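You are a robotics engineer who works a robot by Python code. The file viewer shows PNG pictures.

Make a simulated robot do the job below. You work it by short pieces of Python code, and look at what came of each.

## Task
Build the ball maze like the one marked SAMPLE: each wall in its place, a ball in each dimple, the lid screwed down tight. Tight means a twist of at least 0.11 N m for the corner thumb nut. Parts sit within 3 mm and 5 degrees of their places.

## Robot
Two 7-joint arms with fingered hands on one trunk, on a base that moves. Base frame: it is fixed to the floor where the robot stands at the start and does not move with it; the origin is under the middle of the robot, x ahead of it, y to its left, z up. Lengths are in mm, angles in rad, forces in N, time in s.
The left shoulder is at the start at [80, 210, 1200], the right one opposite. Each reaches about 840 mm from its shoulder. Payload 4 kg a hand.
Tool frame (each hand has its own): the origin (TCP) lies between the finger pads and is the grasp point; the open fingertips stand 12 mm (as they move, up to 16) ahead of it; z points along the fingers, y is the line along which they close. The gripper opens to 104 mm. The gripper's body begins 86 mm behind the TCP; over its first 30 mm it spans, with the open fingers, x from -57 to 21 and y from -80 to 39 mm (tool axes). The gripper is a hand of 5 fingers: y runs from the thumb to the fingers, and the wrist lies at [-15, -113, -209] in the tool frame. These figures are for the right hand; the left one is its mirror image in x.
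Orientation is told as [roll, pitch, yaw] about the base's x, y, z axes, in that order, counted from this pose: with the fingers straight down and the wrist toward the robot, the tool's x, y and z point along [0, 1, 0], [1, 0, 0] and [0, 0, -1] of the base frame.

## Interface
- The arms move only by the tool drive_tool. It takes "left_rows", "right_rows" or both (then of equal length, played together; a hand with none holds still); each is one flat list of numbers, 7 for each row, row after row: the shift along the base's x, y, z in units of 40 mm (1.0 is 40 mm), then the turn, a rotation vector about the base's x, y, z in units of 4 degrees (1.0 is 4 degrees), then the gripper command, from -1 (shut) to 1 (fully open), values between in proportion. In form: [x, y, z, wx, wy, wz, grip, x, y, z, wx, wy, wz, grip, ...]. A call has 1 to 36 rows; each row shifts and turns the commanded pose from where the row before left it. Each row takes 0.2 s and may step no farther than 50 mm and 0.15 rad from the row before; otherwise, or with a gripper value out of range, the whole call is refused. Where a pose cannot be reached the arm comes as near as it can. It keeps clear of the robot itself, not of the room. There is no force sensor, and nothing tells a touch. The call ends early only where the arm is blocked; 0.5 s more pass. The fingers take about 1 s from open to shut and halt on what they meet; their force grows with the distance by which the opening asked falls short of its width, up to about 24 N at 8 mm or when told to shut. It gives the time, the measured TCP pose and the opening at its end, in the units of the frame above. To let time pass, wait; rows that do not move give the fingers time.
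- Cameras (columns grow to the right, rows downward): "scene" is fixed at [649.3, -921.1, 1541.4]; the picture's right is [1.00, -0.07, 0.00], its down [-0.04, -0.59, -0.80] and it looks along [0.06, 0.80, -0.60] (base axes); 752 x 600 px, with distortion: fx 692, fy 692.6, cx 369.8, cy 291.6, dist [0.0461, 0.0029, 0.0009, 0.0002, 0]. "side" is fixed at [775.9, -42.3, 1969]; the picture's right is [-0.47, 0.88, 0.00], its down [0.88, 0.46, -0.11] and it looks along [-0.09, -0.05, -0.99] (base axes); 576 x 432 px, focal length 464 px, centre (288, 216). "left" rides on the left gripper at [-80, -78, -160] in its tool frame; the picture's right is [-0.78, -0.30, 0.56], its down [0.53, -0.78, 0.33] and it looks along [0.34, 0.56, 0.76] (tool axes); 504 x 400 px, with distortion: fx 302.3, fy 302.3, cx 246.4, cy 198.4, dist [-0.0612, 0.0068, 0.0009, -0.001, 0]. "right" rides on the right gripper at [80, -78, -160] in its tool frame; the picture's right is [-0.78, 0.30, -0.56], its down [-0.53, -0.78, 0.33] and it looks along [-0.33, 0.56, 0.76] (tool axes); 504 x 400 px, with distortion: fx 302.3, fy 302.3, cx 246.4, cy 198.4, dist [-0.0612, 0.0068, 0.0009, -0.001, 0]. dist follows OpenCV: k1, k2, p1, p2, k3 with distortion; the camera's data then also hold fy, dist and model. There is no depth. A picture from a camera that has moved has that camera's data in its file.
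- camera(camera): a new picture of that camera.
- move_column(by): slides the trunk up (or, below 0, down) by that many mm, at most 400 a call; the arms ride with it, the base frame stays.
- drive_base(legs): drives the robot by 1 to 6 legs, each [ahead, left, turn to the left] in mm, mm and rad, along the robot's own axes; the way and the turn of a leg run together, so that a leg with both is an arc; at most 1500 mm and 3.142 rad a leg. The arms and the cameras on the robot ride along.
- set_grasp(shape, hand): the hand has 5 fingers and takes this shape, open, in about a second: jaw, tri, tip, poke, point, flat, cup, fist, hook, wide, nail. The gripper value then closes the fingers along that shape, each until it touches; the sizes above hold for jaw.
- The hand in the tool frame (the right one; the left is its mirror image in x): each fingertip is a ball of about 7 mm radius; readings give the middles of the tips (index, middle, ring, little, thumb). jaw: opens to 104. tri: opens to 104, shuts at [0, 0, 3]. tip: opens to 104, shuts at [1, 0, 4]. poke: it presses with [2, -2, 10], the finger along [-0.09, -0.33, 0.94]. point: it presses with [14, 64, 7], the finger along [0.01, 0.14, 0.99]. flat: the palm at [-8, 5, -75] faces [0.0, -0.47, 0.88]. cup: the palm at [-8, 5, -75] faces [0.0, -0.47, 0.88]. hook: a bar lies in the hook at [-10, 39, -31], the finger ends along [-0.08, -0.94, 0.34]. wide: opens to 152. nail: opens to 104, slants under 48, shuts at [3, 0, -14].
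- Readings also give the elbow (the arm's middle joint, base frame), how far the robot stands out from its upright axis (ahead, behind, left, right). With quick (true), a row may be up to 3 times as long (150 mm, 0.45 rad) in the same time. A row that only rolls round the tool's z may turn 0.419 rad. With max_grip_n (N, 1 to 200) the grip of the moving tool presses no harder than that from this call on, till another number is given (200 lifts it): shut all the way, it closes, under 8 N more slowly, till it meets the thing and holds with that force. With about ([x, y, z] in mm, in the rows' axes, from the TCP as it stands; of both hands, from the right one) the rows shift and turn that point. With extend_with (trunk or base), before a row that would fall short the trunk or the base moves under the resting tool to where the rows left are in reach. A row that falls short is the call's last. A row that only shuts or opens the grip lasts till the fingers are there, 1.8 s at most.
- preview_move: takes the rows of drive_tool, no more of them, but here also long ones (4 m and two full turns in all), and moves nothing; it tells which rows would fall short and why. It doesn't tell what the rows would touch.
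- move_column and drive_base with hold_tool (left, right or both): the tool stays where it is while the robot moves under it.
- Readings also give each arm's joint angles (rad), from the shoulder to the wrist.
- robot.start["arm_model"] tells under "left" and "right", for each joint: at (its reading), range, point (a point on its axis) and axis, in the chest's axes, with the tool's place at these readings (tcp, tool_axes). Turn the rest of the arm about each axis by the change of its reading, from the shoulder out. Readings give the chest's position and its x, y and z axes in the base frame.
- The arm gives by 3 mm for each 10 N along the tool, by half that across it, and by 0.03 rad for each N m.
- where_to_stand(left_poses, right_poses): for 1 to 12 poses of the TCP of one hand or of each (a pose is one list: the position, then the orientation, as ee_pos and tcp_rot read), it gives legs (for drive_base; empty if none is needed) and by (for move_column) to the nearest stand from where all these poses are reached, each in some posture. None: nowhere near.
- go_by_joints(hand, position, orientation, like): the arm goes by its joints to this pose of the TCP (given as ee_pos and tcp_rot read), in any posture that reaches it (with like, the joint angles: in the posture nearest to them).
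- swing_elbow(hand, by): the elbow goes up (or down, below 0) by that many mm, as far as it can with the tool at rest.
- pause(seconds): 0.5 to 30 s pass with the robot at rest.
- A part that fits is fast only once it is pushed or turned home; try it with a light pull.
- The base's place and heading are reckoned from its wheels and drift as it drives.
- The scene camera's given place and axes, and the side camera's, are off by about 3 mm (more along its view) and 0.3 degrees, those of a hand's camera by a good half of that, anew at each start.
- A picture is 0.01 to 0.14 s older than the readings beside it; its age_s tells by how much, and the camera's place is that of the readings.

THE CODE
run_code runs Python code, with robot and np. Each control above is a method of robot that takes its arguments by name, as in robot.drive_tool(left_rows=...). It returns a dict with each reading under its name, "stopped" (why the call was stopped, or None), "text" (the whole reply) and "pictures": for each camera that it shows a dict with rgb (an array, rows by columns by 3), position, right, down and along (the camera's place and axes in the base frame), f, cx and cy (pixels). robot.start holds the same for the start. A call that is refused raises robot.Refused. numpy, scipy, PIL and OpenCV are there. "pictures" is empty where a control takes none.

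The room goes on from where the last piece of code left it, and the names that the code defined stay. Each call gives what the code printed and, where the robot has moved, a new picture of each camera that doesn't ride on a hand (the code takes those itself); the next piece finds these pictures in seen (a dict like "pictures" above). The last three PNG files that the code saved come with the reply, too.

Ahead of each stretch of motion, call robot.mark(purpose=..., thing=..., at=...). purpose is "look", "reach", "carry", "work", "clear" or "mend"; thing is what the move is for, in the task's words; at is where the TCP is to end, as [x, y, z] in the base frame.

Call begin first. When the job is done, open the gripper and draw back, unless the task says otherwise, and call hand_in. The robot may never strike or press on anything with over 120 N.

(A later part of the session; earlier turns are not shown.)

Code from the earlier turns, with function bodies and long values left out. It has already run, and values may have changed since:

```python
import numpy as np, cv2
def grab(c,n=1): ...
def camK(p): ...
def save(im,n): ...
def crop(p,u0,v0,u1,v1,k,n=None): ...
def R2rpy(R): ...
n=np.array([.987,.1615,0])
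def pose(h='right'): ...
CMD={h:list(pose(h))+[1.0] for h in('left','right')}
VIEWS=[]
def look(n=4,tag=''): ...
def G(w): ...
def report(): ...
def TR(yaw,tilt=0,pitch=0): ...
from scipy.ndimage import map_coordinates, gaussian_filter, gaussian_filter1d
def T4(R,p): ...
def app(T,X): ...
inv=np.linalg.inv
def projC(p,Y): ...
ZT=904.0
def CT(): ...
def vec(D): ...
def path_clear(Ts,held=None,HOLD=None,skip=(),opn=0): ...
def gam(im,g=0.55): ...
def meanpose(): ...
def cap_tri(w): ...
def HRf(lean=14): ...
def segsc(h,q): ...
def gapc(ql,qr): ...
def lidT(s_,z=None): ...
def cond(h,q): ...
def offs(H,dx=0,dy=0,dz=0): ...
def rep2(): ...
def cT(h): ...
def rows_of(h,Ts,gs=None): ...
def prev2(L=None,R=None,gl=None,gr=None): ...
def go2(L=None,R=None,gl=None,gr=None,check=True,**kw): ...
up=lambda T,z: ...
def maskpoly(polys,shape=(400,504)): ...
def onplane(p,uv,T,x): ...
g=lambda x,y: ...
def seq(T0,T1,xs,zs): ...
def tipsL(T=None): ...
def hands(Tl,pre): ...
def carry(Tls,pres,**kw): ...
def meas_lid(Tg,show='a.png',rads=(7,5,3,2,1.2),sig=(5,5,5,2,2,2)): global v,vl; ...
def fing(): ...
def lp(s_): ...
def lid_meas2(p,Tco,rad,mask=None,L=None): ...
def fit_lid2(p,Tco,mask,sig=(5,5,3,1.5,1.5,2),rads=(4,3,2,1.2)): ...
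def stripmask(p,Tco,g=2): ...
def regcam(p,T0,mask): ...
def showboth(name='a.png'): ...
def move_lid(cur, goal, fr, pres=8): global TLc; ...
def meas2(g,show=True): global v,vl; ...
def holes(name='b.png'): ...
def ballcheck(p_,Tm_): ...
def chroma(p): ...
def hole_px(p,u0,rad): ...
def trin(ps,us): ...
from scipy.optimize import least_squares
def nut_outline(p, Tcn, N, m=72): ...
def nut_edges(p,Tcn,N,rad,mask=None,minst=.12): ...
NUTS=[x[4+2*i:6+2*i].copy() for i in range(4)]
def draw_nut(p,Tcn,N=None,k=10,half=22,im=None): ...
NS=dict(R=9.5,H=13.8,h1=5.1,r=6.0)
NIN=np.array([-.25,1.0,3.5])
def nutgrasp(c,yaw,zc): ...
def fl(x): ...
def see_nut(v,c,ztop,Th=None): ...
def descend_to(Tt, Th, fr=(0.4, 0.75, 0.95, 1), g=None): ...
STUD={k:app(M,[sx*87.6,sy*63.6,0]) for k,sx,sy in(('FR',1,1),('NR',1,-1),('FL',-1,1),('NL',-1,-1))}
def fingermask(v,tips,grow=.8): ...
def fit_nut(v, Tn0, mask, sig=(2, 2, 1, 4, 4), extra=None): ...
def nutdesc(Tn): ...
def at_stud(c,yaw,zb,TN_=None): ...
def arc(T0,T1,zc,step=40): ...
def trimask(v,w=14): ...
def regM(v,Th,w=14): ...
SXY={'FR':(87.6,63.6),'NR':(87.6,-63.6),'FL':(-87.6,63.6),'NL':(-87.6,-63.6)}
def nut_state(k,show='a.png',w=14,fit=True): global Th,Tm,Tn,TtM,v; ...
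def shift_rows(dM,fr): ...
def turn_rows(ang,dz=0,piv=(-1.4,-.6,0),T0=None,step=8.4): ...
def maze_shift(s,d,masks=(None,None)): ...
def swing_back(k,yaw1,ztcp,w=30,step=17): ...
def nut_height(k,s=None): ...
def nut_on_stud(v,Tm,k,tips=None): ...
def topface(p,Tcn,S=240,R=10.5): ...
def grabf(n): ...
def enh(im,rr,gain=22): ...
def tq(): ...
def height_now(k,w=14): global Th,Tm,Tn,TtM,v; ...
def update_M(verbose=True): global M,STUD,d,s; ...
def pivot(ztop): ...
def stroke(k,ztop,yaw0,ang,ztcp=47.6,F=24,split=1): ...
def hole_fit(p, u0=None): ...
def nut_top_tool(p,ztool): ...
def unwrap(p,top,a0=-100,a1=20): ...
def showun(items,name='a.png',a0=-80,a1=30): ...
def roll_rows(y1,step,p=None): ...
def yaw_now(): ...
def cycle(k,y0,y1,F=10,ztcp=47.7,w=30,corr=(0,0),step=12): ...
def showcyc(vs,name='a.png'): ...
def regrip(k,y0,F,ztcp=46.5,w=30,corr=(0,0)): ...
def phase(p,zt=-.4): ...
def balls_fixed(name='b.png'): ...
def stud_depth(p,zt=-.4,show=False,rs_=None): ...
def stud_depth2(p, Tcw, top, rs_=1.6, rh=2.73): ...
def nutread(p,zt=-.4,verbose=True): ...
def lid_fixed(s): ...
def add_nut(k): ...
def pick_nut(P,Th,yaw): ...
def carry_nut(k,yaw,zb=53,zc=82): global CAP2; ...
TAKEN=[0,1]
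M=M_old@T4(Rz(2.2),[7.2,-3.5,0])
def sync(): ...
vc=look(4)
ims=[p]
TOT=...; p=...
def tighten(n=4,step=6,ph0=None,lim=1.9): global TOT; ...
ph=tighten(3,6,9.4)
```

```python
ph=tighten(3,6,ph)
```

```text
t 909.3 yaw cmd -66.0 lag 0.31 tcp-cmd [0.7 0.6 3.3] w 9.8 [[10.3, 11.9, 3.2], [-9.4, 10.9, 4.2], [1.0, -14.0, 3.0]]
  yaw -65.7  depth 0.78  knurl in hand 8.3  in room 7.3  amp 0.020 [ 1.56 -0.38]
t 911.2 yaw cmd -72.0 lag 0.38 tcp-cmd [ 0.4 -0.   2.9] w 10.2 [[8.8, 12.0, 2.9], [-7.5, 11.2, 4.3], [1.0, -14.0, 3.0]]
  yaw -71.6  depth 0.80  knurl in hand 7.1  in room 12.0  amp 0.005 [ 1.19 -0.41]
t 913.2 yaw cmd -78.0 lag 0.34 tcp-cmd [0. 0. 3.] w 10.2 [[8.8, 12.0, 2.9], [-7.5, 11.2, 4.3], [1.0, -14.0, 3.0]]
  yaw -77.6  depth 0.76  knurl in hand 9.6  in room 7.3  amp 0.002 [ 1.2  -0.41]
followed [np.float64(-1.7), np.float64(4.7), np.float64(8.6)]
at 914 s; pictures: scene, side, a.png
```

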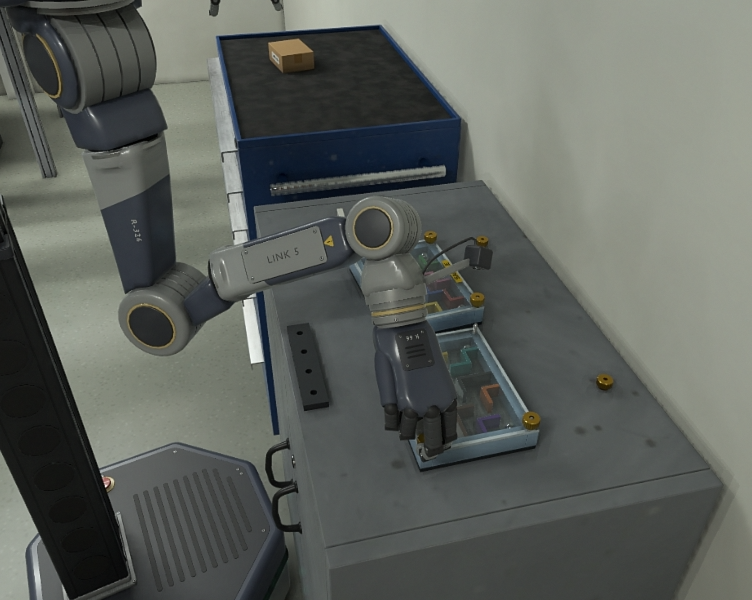

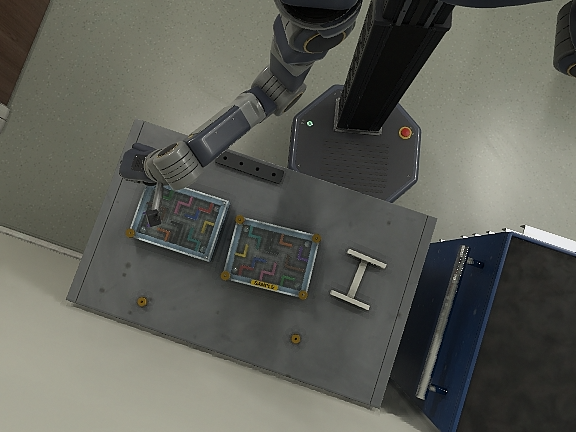

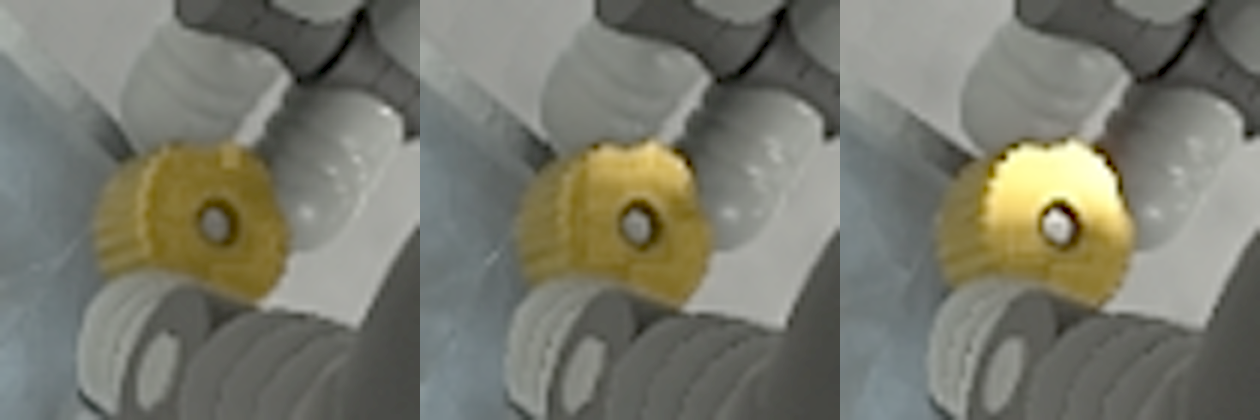

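```python
print(NS)
from scipy.ndimage import map_coordinates
def rimmap(p,top,r0=7.0,r1=11.5):
    A=np.arange(-180,180,.5); rr=np.arange(r0,r1,.1)
    X=np.stack([top[0]+rr[:,None]*np.cos(np.radians(A)),top[1]+rr[:,None]*np.sin(np.radians(A)),np.full((len(rr),len(A)),top[2])],-1).reshape(-1,3)
    u=projC(p,app(inv(CT()),X)); a=p['rgb'].astype(float)
    return A,rr,np.stack([map_coordinates(a[...,c],[u[:,1],u[:,0]],order=3).reshape(len(rr),len(A)) for c in range(3)],-1)
rows=[]
for p in VIEWS[-12:]:
    r_=nutread(p); A,rr,im=rimmap(p,r_[2]); rows.append(im)
save(gam(cv2.resize(np.clip(np.vstack(rows),0,255).astype(np.uint8),None,fx=2.6,fy=2.2,interpolation=cv2.INTER_CUBIC)),'a.png')
```

```text
{'R': 9.5, 'H': 13.8, 'h1': 5.1, 'r': 6.0}
  yaw -20.1  depth 0.81  knurl in hand 3.9  in room 10.7  amp 0.021 [ 0.22 -0.36]
  yaw -24.7  depth 0.83  knurl in hand 1.0  in room 12.4  amp 0.031 [ 0.12 -0.35]
  yaw -29.7  depth 0.97  knurl in hand 8.8  in room 11.8  amp 0.042 [ 0.73 -0.07]
  yaw -29.6  depth 0.96  knurl in hand 9.6  in room 12.5  amp 0.036 [0.56 0.  ]
  yaw -35.8  depth 0.78  knurl in hand 7.0  in room 2.8  amp 0.041 [0.56 0.06]
  yaw -41.5  depth 0.96  knurl in hand 7.9  in room 9.4  amp 0.034 [0.99 0.14]
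  yaw -47.8  depth 0.96  knurl in hand 6.3  in room 0.8  amp 0.036 [ 1.22 -0.1 ]
  yaw -53.6  depth 0.86  knurl in hand 6.2  in room 6.5  amp 0.037 [ 1.31 -0.18]
  yaw -59.7  depth 0.71  knurl in hand 2.6  in room 9.0  amp 0.015 [ 1.22 -0.17]
  yaw -65.7  depth 0.78  knurl in hand 8.3  in room 7.3  amp 0.020 [ 1.56 -0.38]
  yaw -71.6  depth 0.80  knurl in hand 7.1  in room 12.0  amp 0.005 [ 1.19 -0.41]
  yaw -77.6  depth 0.76  knurl in hand 9.6  in room 7.3  amp 0.002 [ 1.2  -0.41]
at 914 s; pictures: a.png
```

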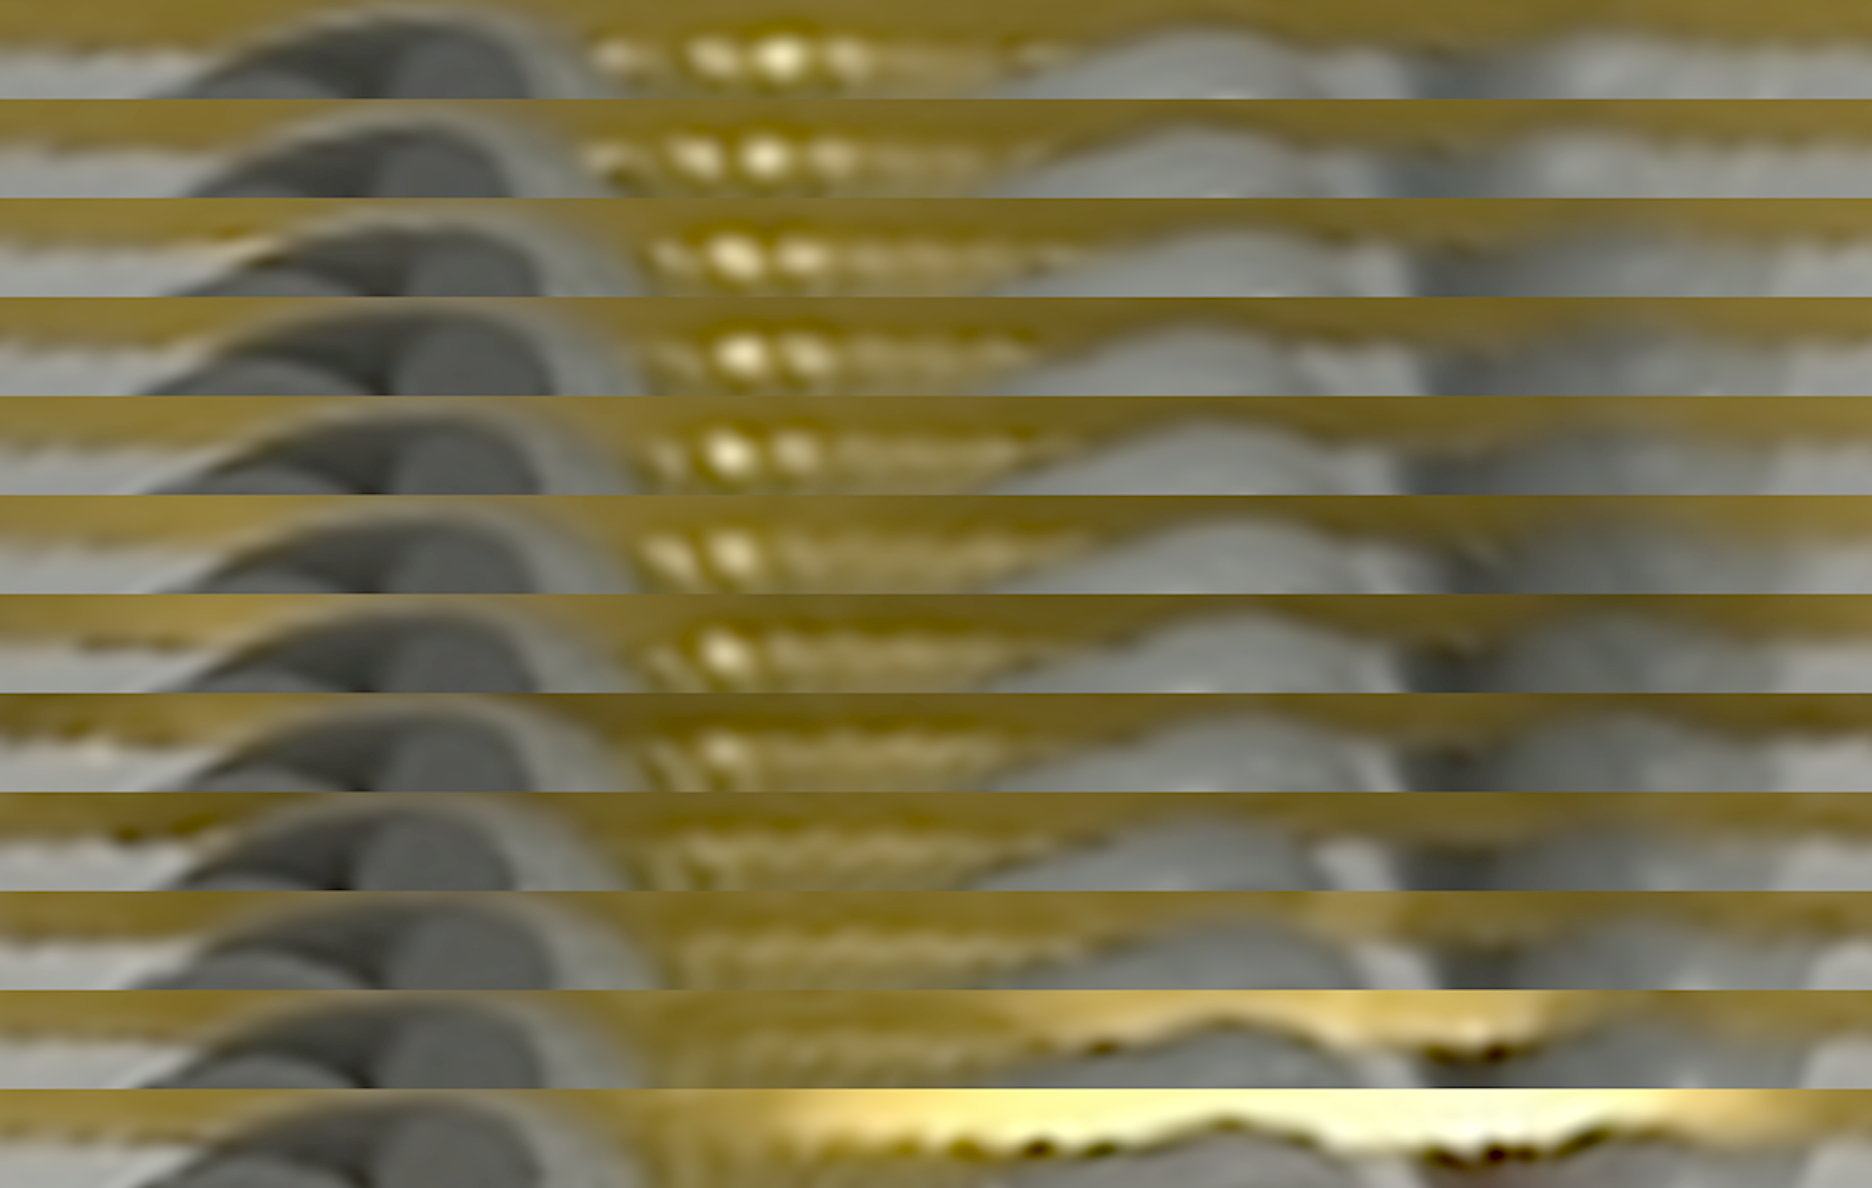

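```python
def rimphase(p,top,rng=(160,214),r=(8.9,9.9)):
    A,rr,im=rimmap(p,top); A2=np.r_[A,A+360]; g=im.mean(2)[(rr>=r[0])&(rr<=r[1])].mean(0); g=np.r_[g,g]
    m=(A2>=rng[0])&(A2<=rng[1]); a=np.radians(A2[m]); w=np.hanning(m.sum()+8)[4:-4]**.5; t=(a-a.mean())
    B=np.stack([np.cos(27*a),np.sin(27*a),t**0,t,t**2,t**3],1); co=np.linalg.lstsq(B*w[:,None],g[m]*w,rcond=None)[0]
    ph=np.degrees(np.arctan2(co[1],co[0]))/27; yaw=np.degrees(R2rpy(p['R']))[2]
    return round((ph-yaw)%13.33,1),round(np.hypot(co[0],co[1]),1)
for p in VIEWS[-12:]:
    r_=nutread(p,verbose=False); print(round(np.degrees(R2rpy(p['R']))[2]),round(r_[1],1),rimphase(p,r_[2]),rimphase(p,r_[2],(-38,14),(8.7,9.4)))
```

```text
-20 10.7 (np.float64(8.2), np.float64(4.6)) (np.float64(3.6), np.float64(13.5))
-25 12.4 (np.float64(9.7), np.float64(3.9)) (np.float64(5.0), np.float64(8.9))
-30 11.8 (np.float64(8.7), np.float64(5.3)) (np.float64(3.9), np.float64(5.7))
-30 12.5 (np.float64(9.9), np.float64(4.8)) (np.float64(4.2), np.float64(8.5))
-36 2.8 (np.float64(0.2), np.float64(6.0)) (np.float64(8.2), np.float64(7.3))
-41 9.4 (np.float64(7.4), np.float64(3.9)) (np.float64(12.4), np.float64(2.7))
-48 0.8 (np.float64(12.2), np.float64(4.7)) (np.float64(3.7), np.float64(4.7))
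-54 6.5 (np.float64(0.8), np.float64(5.5)) (np.float64(8.1), np.float64(4.5))
-60 9.0 (np.float64(4.0), np.float64(9.2)) (np.float64(10.1), np.float64(3.9))
-66 7.3 (np.float64(3.2), np.float64(7.9)) (np.float64(9.4), np.float64(4.8))
-72 12.0 (np.float64(7.8), np.float64(5.1)) (np.float64(0.2), np.float64(2.1))
-78 7.3 (np.float64(12.4), np.float64(8.0)) (np.float64(11.9), np.float64(16.3))
at 914 s; pictures: none, as the robot has not moved
```

```python
LD=[grab('right',1) for i in range(6)]
print(LD[0].keys(), [round(float(q.get('age_s',0)),2) for q in LD])
save(gam(cv2.resize(np.hstack([LD[0]['rgb'],LD[5]['rgb']]).astype(np.uint8),None,fx=1.9,fy=1.9,interpolation=cv2.INTER_CUBIC)),'a.png')
```

```text
dict_keys(['position', 'right', 'down', 'along', 'f', 'cx', 'cy', 'fy', 'dist', 'model', 'age_s', 'rgb']) [0.12, 0.12, 0.12, 0.12, 0.1, 0.1]
at 916 s; pictures: a.png
```

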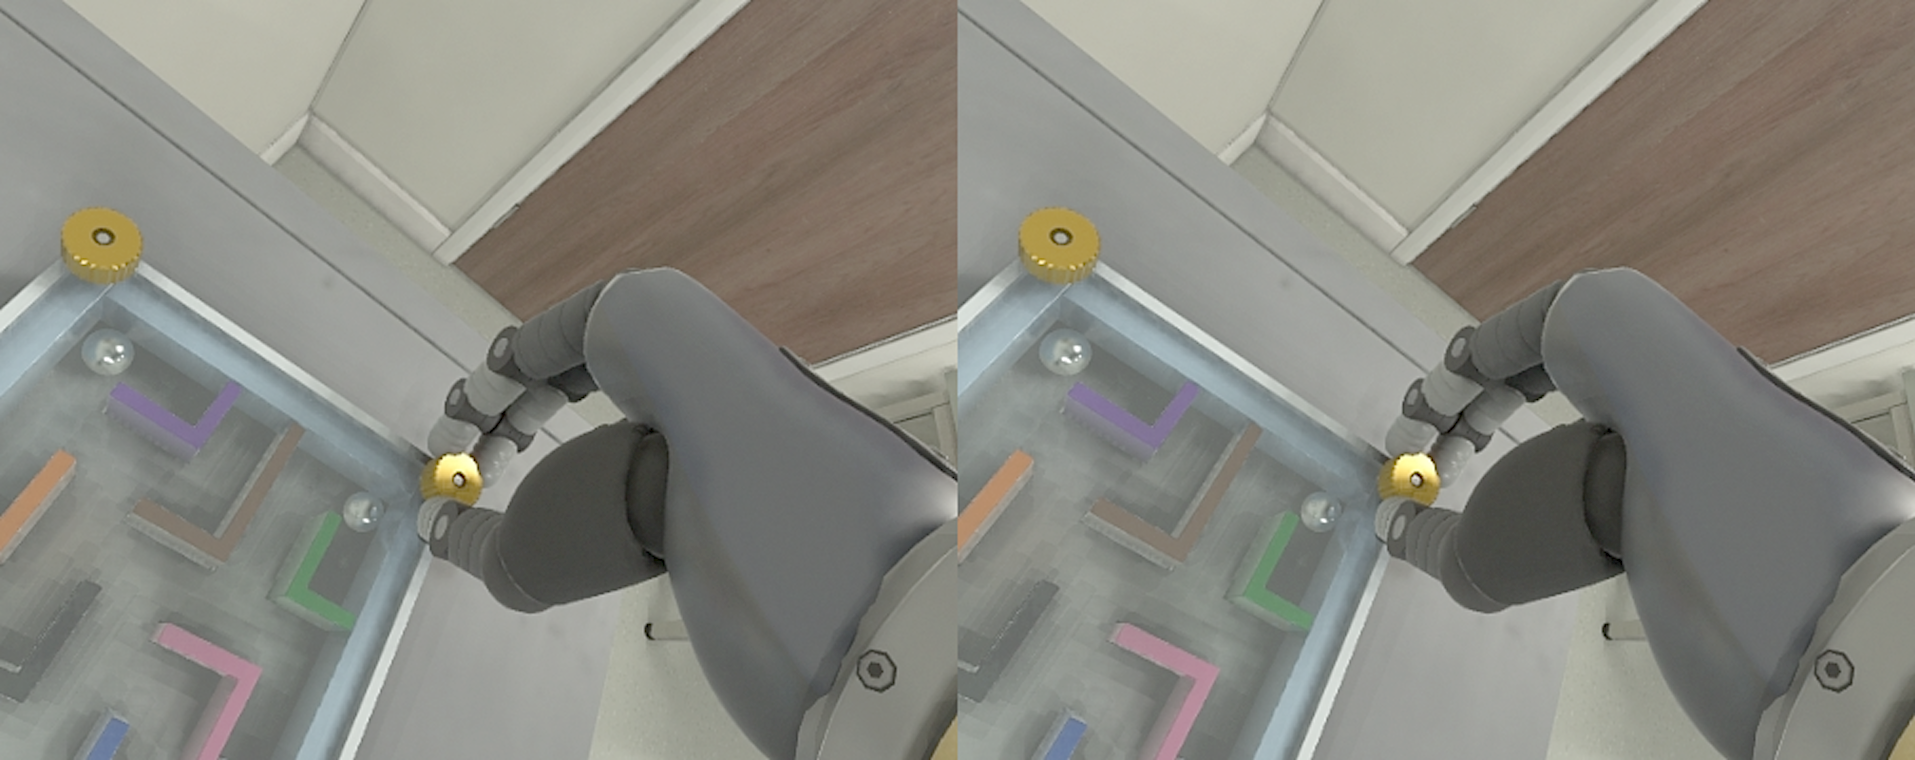

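```python
pL=dict(LD[0]); pL['rgb']=np.mean([q['rgb'].astype(float) for q in LD],0); poseL=pose()
go2(None,[cT('right')],None,[G(30)],check=False); tq(); pU=look(6); nutread(pU)
def relcam(p0,p1,Tt,maskh=None,verbose=True):
    # small 6-dof motion of the tool between two hand pictures; depth from maze/table/floor planes
    g=[gaussian_filter(np.log(p['rgb'].astype(float).mean(2)+8),1.0) for p in(p0,p1)]; g=[a-gaussian_filter(a,6) for a in g]
    ys,xs=np.mgrid[6:394,6:498]; gy,gx=np.gradient(g[0]); keep=np.hypot(gx,gy)[ys,xs]>.003
    hand=np.zeros((400,504),np.uint8); cv2.fillPoly(hand,[np.array([[200,230],[235,170],[300,125],[365,122],[420,165],[504,235],[504,400],[365,400],[335,325],[270,338],[195,310]])],1)
    keep&=~hand[ys,xs].astype(bool); u=np.stack([xs[keep],ys[keep]],1).astype(float)
    Tc=Tt@CT(); r=np.c_[cv2.undistortPoints(u.reshape(-1,1,2),*camK(p0)).reshape(-1,2),np.ones(len(u))]@Tc[:3,:3].T; o=Tc[:3,3]
    dz=np.minimum(r[:,2],-1e-3); t=(ZT+18-o[2])/dz; X=o+r*t[:,None]; Xm=app(inv(M),X); inm=(abs(Xm[:,0])<100)&(abs(Xm[:,1])<76)
    t2=(ZT-o[2])/dz; X2=o+r*t2[:,None]; ont=(X2@n<1000)&(X2@n>600)&(X2[:,:2]@np.array([-n[1],n[0]])>-625)
    t=np.where(inm,t,np.where(ont,t2,np.minimum(-o[2]/dz,2500))); X=o+r*t[:,None]; I0=g[0][ys,xs][keep]; far=t>600
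    def f(x):
        T=Tt.copy(); T[:3,:3]=cv2.Rodrigues(np.radians(x[3:]))[0]@Tt[:3,:3]; T[:3,3]+=x[:3]
        w=projC(p0,app(inv(T@CT()),X)); return map_coordinates(g[1],[w[:,1],w[:,0]],order=1,mode='nearest')-I0
    r_=least_squares(f,np.full(6,1e-3),loss='soft_l1',f_scale=.01,diff_step=None,x_scale=[1,1,1,.3,.3,.3])
    if verbose: print('move mm',r_.x[:3].round(2),'turn deg',r_.x[3:].round(3),'n',len(u),'far',far.sum(),'-> torque %.3f'%(-np.radians(r_.x[5])/.03))
    return r_.x
Th=meanpose(); x=relcam(pL,pU,Th); x=relcam(LD[0],LD[5],Th)
```

```text
t 920.0 yaw cmd -78.0 lag 0.34 tcp-cmd [-0. -1.  2.] w 29.0 [[8.8, 20.9, 3.9], [-8.1, 22.4, 4.5], [-0.1, -22.4, 3.0]]
  yaw -77.6  depth 0.73  knurl in hand 11.7  in room 9.4  amp 0.006 [ 1.54 -0.64]
move mm [-0.45 -0.5  -0.32] turn deg [0.043 0.051 0.041] n 97848 far 39268 -> torque -0.024
move mm [-0.    0.    0.01] turn deg [-0.001  0.002 -0.001] n 100420 far 40571 -> torque 0.001
at 922 s; pictures: scene, side
```

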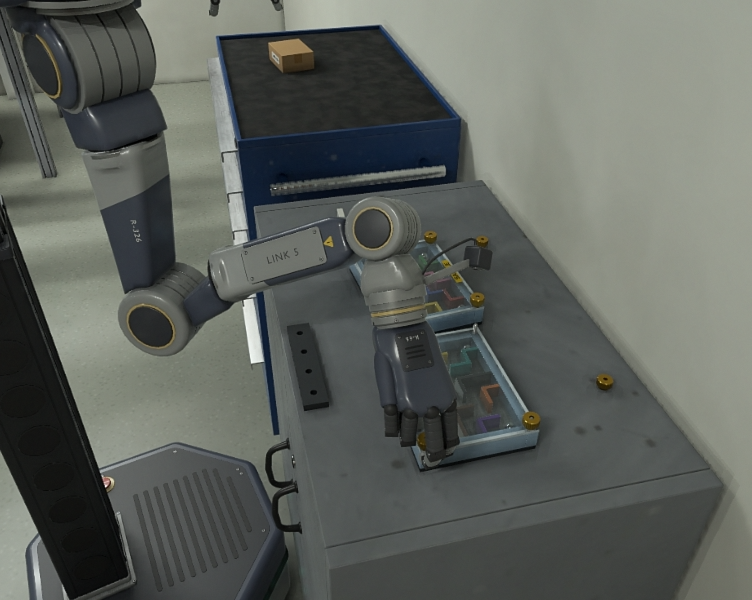

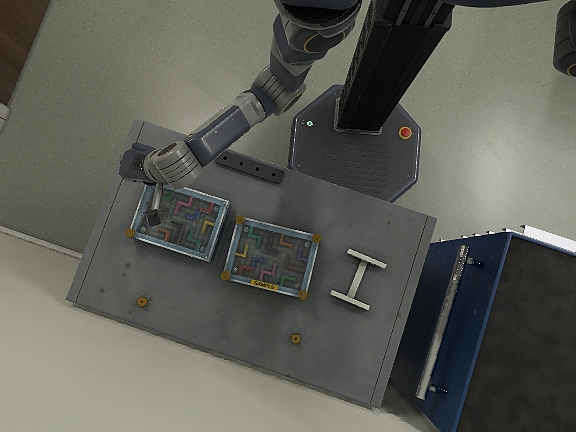

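```python
add_nut('NR'); update_M(); sync(); print(vec(M).round(2),{k:STUD[k][:2].round(1) for k in STUD})
Tm=regM(pU,Th,30)
for k in('FR','NR'): print(k,stud_depth2(pU,Tm,[*SXY[k],47.5]))
print(NIN)
CAP2=cap_tri(34)
for yaw in(-50,-35,-20,0,20,45,70):
    TG=nutgrasp(NUTS[2],yaw,ZT+9.8); print(yaw,path_clear([TG,up(TG,30)],skip=('nut0','nut1','nut2')))
```

```text
maze shift [ 0.92 -0.19  0.  ] [0.1  0.09 0.09] 0.21
[ 795.48 -310.21  900.64    0.      0.    -79.95] {'FR': array([ 873.4, -385.4]), 'NR': array([ 748.2, -407.6]), 'FL': array([ 842.8, -212.9]), 'NL': array([ 717.6, -235.1])}
 reg [np.float64(3.57), np.float64(3.57), np.float64(3.57), np.float64(3.57), np.float64(3.57), np.float64(3.07)] [-0.74  0.86  1.28  0.06  0.41 -0.35]
FR (array([ 52.88318151, 123.36065899,   0.81376657,   0.46763877,   0.32005245]), np.float64(5.116156553200732))
NR (array([240.83556393, 252.09166174,   0.71175195,   0.470663  ,   0.19552694]), np.float64(10.013108217005824))
[-0.25  1.    3.5 ]
-50 [(2.1, 0, 'idxtip', 'table'), (11.1, 0, 'cam', 'roomwall'), (88.5, 0, 'l1', 'onFR'), (89.5, 0, 'l2', 'rim')]
-35 [(2.1, 0, 'idxtip', 'table'), (19.4, 0, 'idx3', 'roomwall'), (89.9, 0, 'th3', 'rim'), (92.4, 0, 'l2', 'onFR')]
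-20 [(2.1, 0, 'idxtip', 'table'), (16.2, 0, 'idx3', 'roomwall'), (83.2, 0, 'th3', 'rim'), (96.9, 0, 'l2', 'onFR')]
0 [(2.1, 0, 'idxtip', 'table'), (13.4, 0, 'm1', 'roomwall'), (78.3, 0, 'th3', 'rim'), (91.2, 0, 'th3', 'onFR')]
20 [(2.1, 0, 'idxtip', 'table'), (10.2, 0, 'm1', 'roomwall'), (78.2, 0, 'th3', 'rim'), (82.6, 0, 'th3', 'onFR')]
45 [(2.1, 0, 'idxtip', 'table'), (5.5, 0, 'p1', 'roomwall'), (81.6, 0, 'th3', 'onFR'), (84.9, 0, 'th3', 'rim')]
70 [(-0.5, 0, 'p1', 'roomwall'), (2.1, 0, 'idxtip', 'table'), (91.7, 0, 'th3', 'onFR'), (98.1, 0, 'th3', 'rim')]
at 926 s; pictures: none, as the robot has not moved
```

```python
YW=-28; T0=cT('right'); TG=nutgrasp(NUTS[2],YW,ZT+9.8); T1=up(TG,34); T1[:3,3]-=[.8,0,1.5]
Ts=[up(T0,7),up(T0,22)]+arc(up(T0,22),T1,ZT+82); gs=list(np.linspace(G(30),G(34),len(Ts)))
print(len(Ts),path_clear(Ts[1:],skip=('nut0','nut1'))); print(prev2(None,Ts+[up(T1,-34)],None,gs+[gs[-1]]))
robot.mark(purpose='reach',thing='corner thumb nut',at=[float(x) for x in TG[:3,3]])
go2(None,Ts,None,gs); report()
v=look(4); P,uh,Th=see_nut(v,NUTS[2],ZT+13.8); print(P.round(2),uh)
save(gam(cv2.resize(v['rgb'],None,fx=2,fy=2,interpolation=cv2.INTER_CUBIC)),'a.png')
```

```text
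10 [(11.2, 0, 'idxtip', 'onNR'), (18.4, 8, 'idx3', 'roomwall'), (19.6, 0, 'idxtip', 'stud'), (20.1, 8, 'm3', 'nut2')]
every row is in reach
right fingertips at the last pose, as now bent (base frame): [[1020.0, -298.0, 910.0], [1013.0, -314.0, 910.0], [979.0, -315.0, 969.0], [973.0, -325.0, 976.0], [977.0, -286.0, 911.0]]
t 931.0 tcp [ 998.  -295.5  947.9] [ -0.4    0.17 -27.67] | cam [ 998.4 -296.7  947.1] [ -0.36   0.17 -27.65] | cmd [ 996.9 -296.2  946.4] [  0.   0. -28.] 
  w 30.6 tips [8.0, 23.0, 5.0] [-0.5, -24.1, 3.2] elbow [597.5, -282.6, 1091.8] q [0.826, 0.81, -0.595, 1.037, 0.077, -1.19, 0.586] chest z 1310.1
[ 999.23 -296.79  914.44] [218.14107745 259.71245504]
at 932 s; pictures: scene, side, a.png
```

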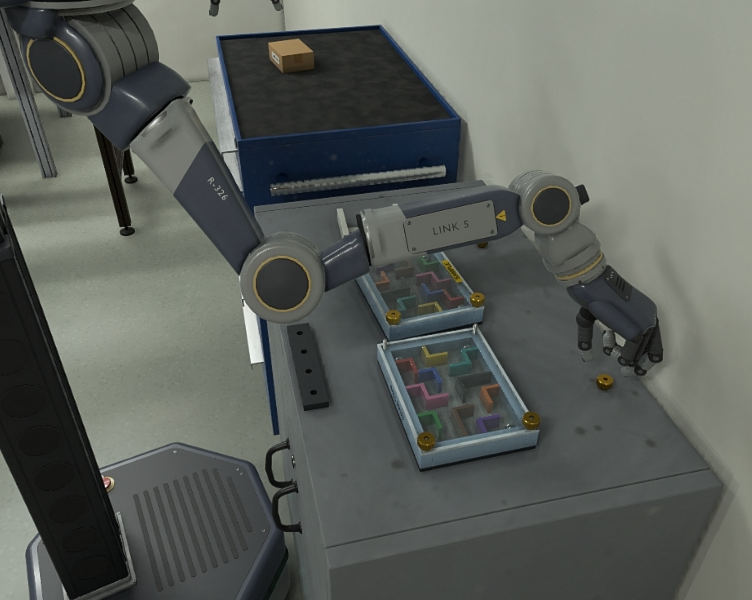

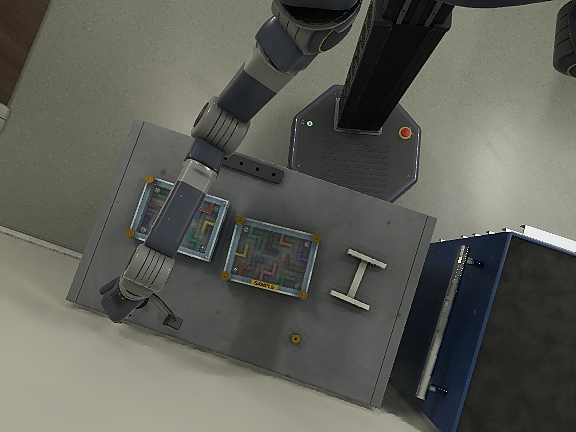

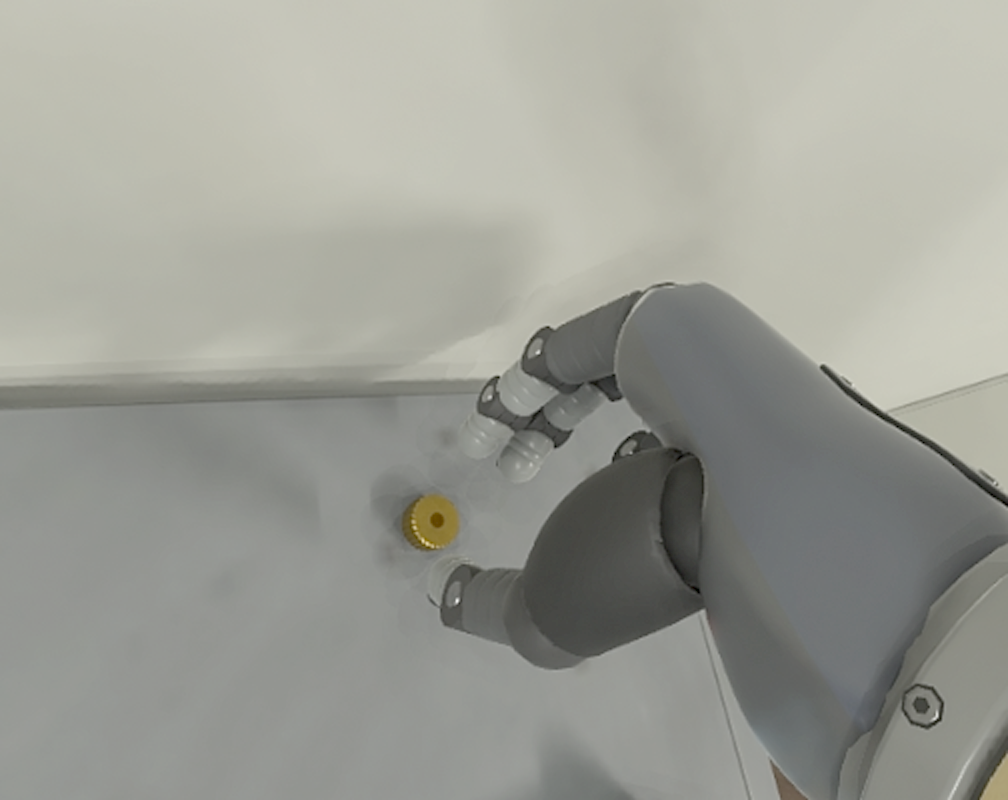

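```python
TN=pick_nut(P,Th,YW); TAKEN.append(2); report()
v=VIEWS[-1]; save(gam(crop(v,195,205,295,305,9)),'a.png')
```

```text
nut top in tool [ 0.54 -0.29 -0.29]
10.6 [[9.0, 9.3, 3.7], [-8.6, 11.9, 4.4], [-0.2, -14.8, 2.7]]
held top [-1.22 -1.48 -0.43]
t 937.7 tcp [ 996.4 -297.2  913.7] [  0.29  -0.11 -27.67] | cam [ 998.6 -297.2  914.1] [  0.25  -0.24 -27.79] | cmd [ 997.1 -296.   913. ] [  0.36  -0.14 -28.3 ] 
  w 10.6 tips [9.0, 9.3, 3.7] [-0.2, -14.8, 2.7] elbow [590.2, -280.0, 1080.9] q [0.819, 0.773, -0.592, 0.97, 0.058, -1.087, 0.602] chest z 1310.1
at 938 s; pictures: scene, side, a.png
```

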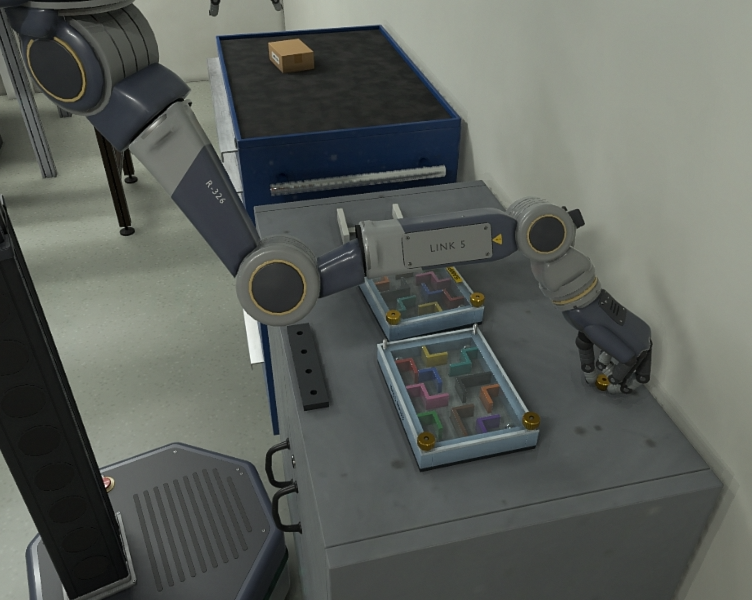

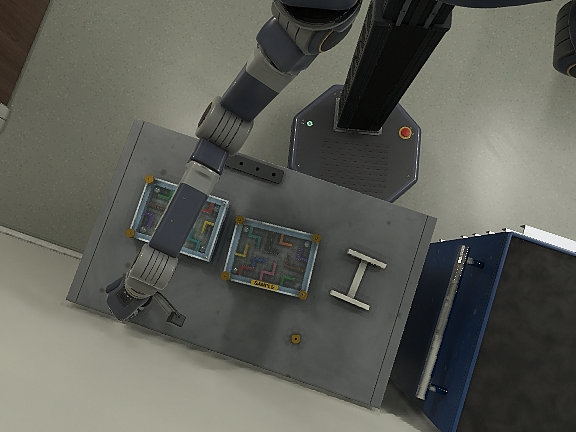

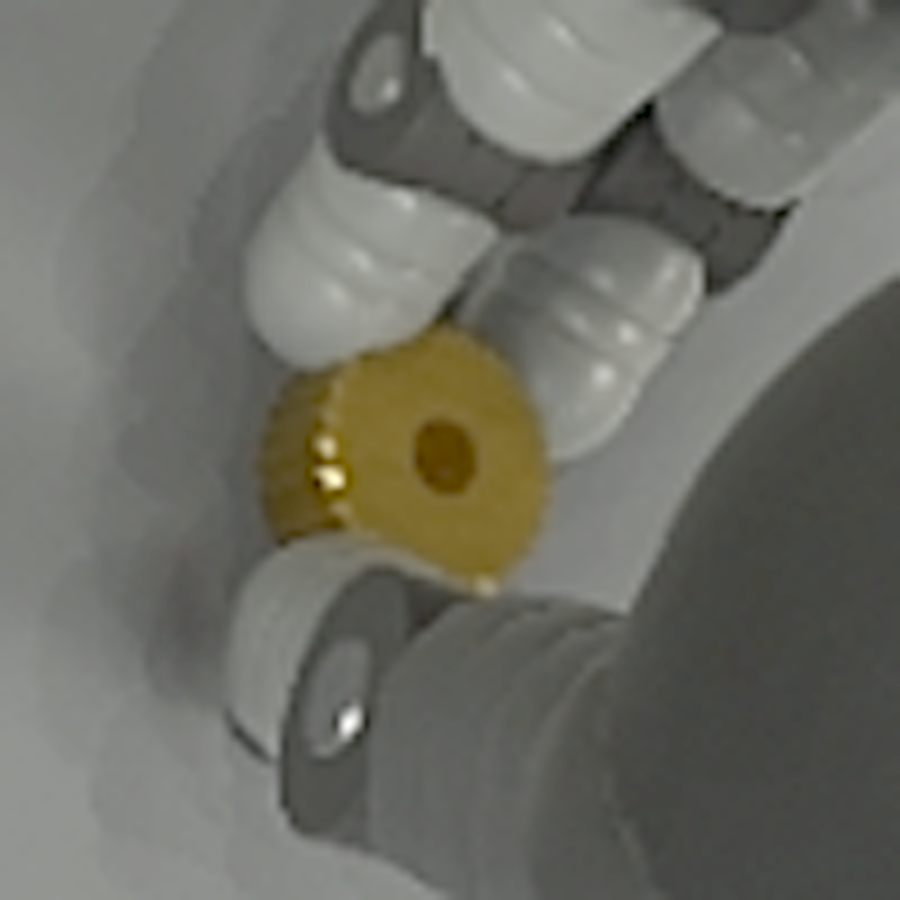

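```python
v=look(4); Tn,x_,nn,mad=fit_nut(v,TN,fingermask(v,v['tips']),sig=(2,2,.1,5,5)); print(nutdesc(Tn),nn,round(mad,2))
CAP2=cap_tri(30)
for k in('NL','FL'):
    print(k,[(y,path_clear([T4(TR(y),np.r_[STUD[k][:2],ZT+46])],skip=('maze','nut0','nut1','nut2'))[:2]) for y in(70,40,0,-40,-70,-100)])
T0=cT('right'); T1=at_stud(STUD['NL'],70,53); T2=up(T1,-18)
print(prev2(None,[up(T0,60),up(T1,20),T2,T4(TR(-15),T2[:3,3]),T4(TR(-100),T2[:3,3]),T4(TR(-15),T2[:3,3]),T2]))
```

```text
('top', array([-0.83, -1.45, -0.43]), 'bottom', array([-0.53, -1.52, 13.36]), 'tilt', array([ 1.2, -0.3])) 31 0.13
NL [(70, [(3.8, 0, 'm2', 'snut'), (5.8, 0, 'thumbtip', 'rim')]), (40, [(5.3, 0, 'm3', 'rim'), (5.7, 0, 'idx2', 'snut')]), (0, [(5.3, 0, 'idxtip', 'rim'), (10.7, 0, 'm3', 'red')]), (-40, [(5.4, 0, 'm3', 'rim'), (5.9, 0, 'm3', 'red')]), (-70, [(5.3, 0, 'm3', 'rim'), (6.6, 0, 'idxtip', 'red')]), (-100, [(2.1, 0, 'thumbtip', 'snut'), (5.3, 0, 'idxtip', 'rim')])]
FL [(70, [(6.5, 0, 'thumbtip', 'rim'), (6.6, 0, 'thumbtip', 'teal')]), (40, [(6.4, 0, 'thumbtip', 'rim'), (11.2, 0, 'thumbtip', 'teal')]), (0, [(5.3, 0, 'thumbtip', 'rim'), (12.2, 0, 'thumbtip', 'stud')]), (-40, [(5.3, 0, 'm3', 'rim'), (11.5, 0, 'thumbtip', 'stud')]), (-70, [(5.3, 0, 'm3', 'rim'), (5.9, 0, 'm3', 'teal')]), (-100, [(5.3, 0, 'idxtip', 'rim'), (7.6, 0, 'idxtip', 'teal')])]
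every row is in reach
right fingertips at the last pose, as now bent (base frame): [[712.0, -221.0, 947.0], [730.0, -225.0, 947.0], [739.0, -246.0, 1017.0], [750.0, -251.0, 1021.0], [712.0, -247.0, 948.0]]
at 942 s; pictures: scene, side
```

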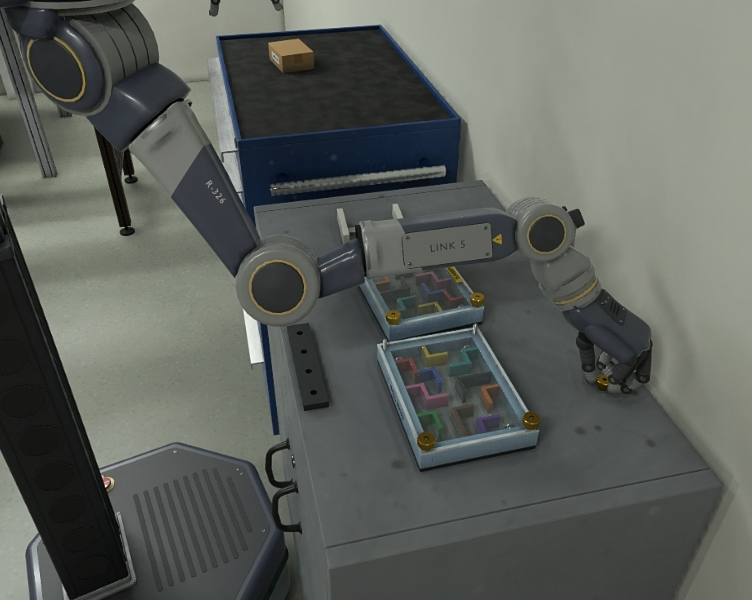

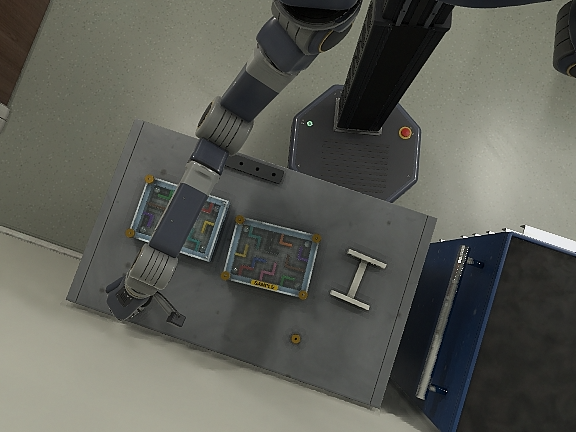

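```python
TN=Tn.copy(); carry_nut('NL',70,zb=52)
b=nut_state('NL')
```

```text
17 [(10.3, 14, 'thumbtip', 'stud'), (16.7, 14, 'idxtip', 'snut'), (22.7, 0, 'idx3', 'roomwall'), (23.2, 14, 'thumbtip', 'rim')]
t 946.0 tcp [ 716.5 -233.7  966.7] [ 0.11  0.11 70.53] | cam [ 717.  -233.9  967.2] [ 0.05 -0.04 70.37] | cmd [ 716.8 -233.4  964.5] [ 0.  0. 70.] 
  w 11.4 tips [9.0, 9.3, 3.7] [-0.2, -14.8, 2.7] elbow [444.3, -272.9, 1025.6] q [1.508, 0.356, -0.73, 1.782, 0.958, -1.92, -1.25] chest z 1310.8
 reg [np.float64(6.21), np.float64(6.21), np.float64(6.21), np.float64(6.21), np.float64(6.21), np.float64(6.21)] [ 0.    0.27  0.61  0.04  0.03 -0.18]
('top', array([-1.36, -1.35, -0.43]), 'bottom', array([-0.91, -1.79, 13.35]), 'tilt', array([ 1.9, -1.8])) 32 0.22
held-model bottom rel stud [ 0.54 -1.61 52.14] fitted [ 0.95 -1.41 52.15] w 11.4 [[9.0, 9.3, 3.7], [-8.6, 11.9, 4.4], [-0.2, -14.8, 2.7]]
at 948 s; pictures: scene, side, a.png
```

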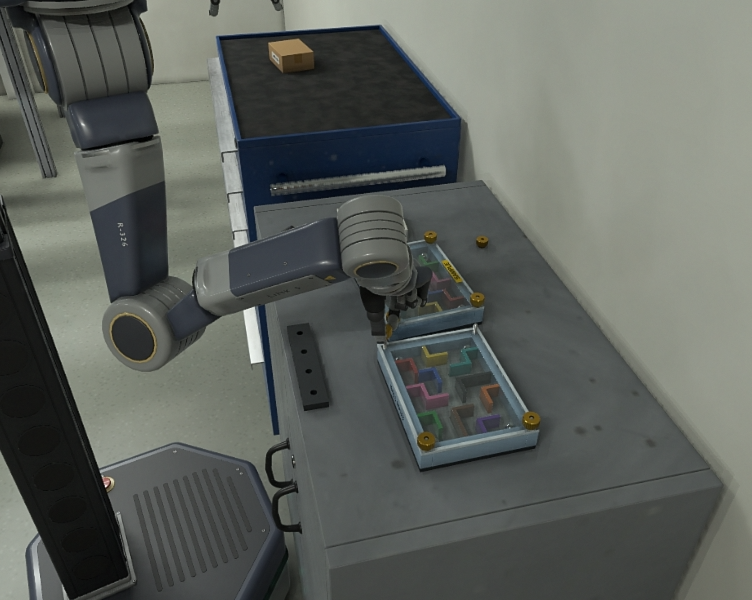

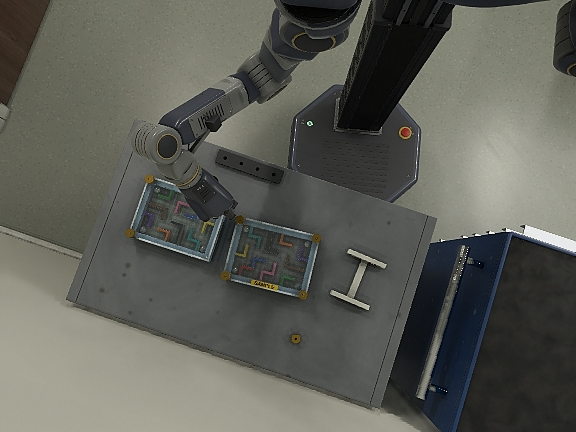

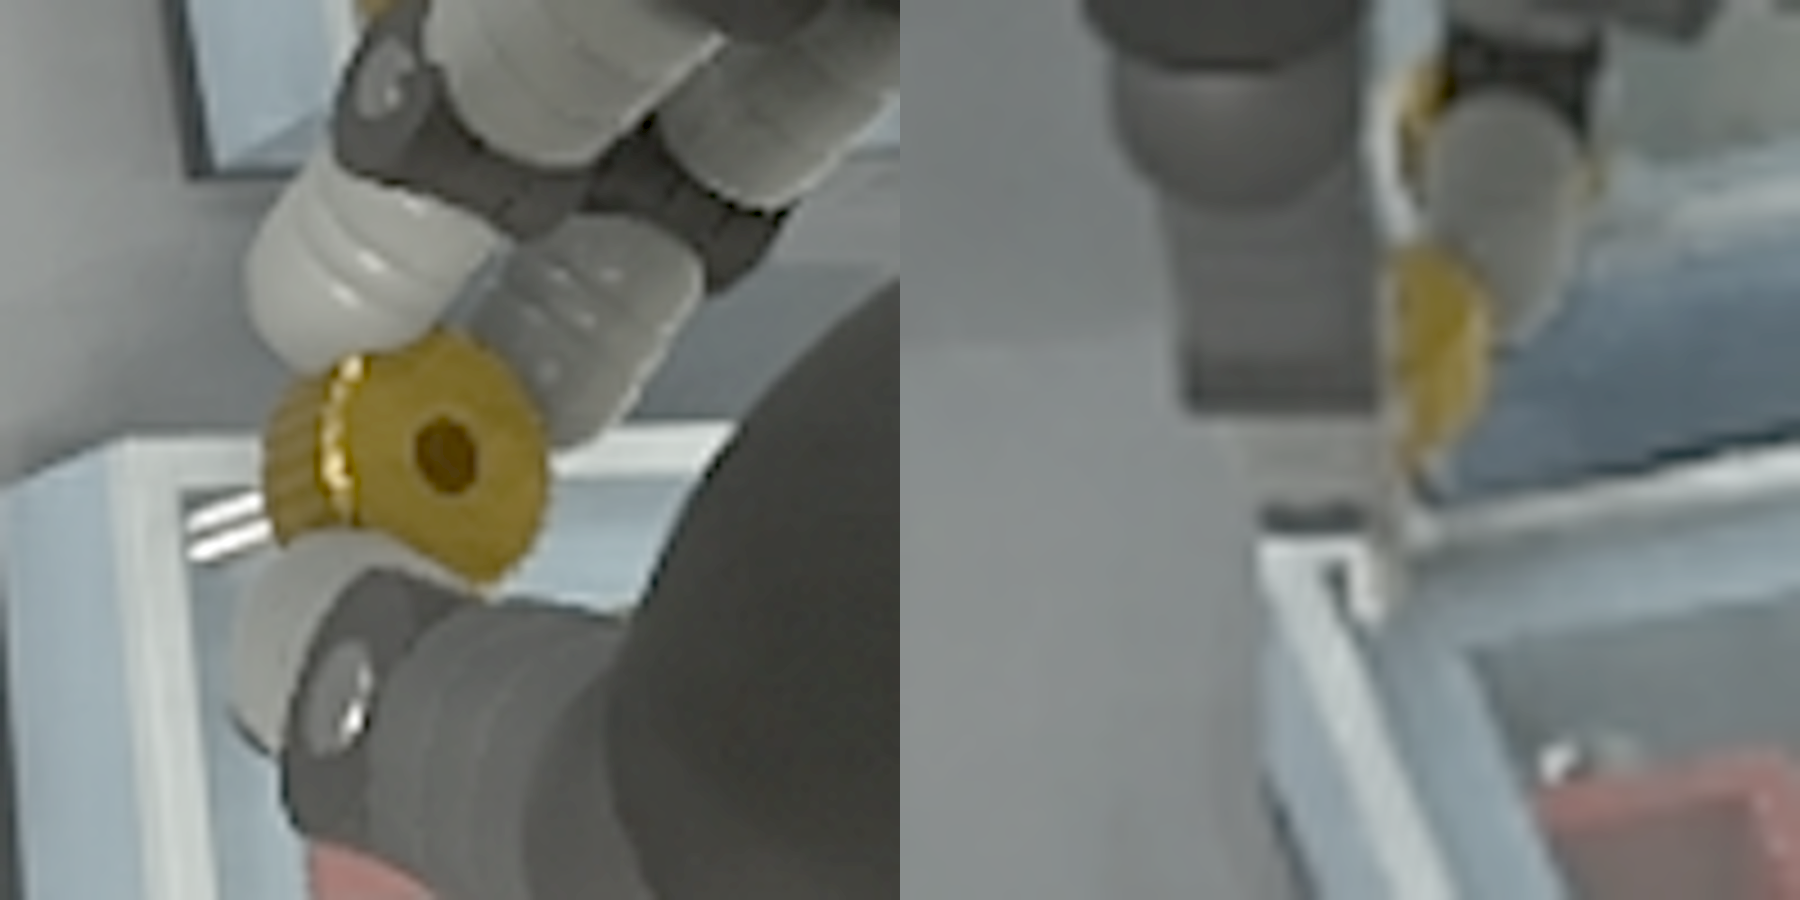

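```python
go2(None,shift_rows([-.65,1.2,-4.4],[.5,.9,1])); report()
b=nut_state('NL')
```

```text
t 950.9 tcp [ 718.9 -233.2  962.8] [ 0.06  0.06 70.36] | cam [ 718.2 -233.8  961.5] [ 0.16 -0.05 70.43] | cmd [ 717.9 -232.6  960.1] [ 0.  0. 70.] 
  w 11.5 tips [9.0, 9.3, 3.7] [1.3, -16.3, 3.0] elbow [441.9, -269.7, 1024.4] q [1.506, 0.351, -0.733, 1.766, 0.949, -1.908, -1.265] chest z 1310.8
 reg [np.float64(6.07), np.float64(6.07), np.float64(6.07), np.float64(6.07), np.float64(6.07), np.float64(2.75)] [ 0.    0.68  0.96  0.05  0.03 -0.23]
('top', array([-1.37, -2.38, -0.44]), 'bottom', array([-1.07, -2.25, 13.36]), 'tilt', array([1.3, 0.5])) 34 0.25
held-model bottom rel stud [ 0.56  0.12 47.47] fitted [ 1.46  0.23 47.47] w 11.5 [[9.0, 9.3, 3.7], [-8.0, 11.8, 3.3], [1.3, -16.3, 3.0]]
at 953 s; pictures: scene, side, a.png
```

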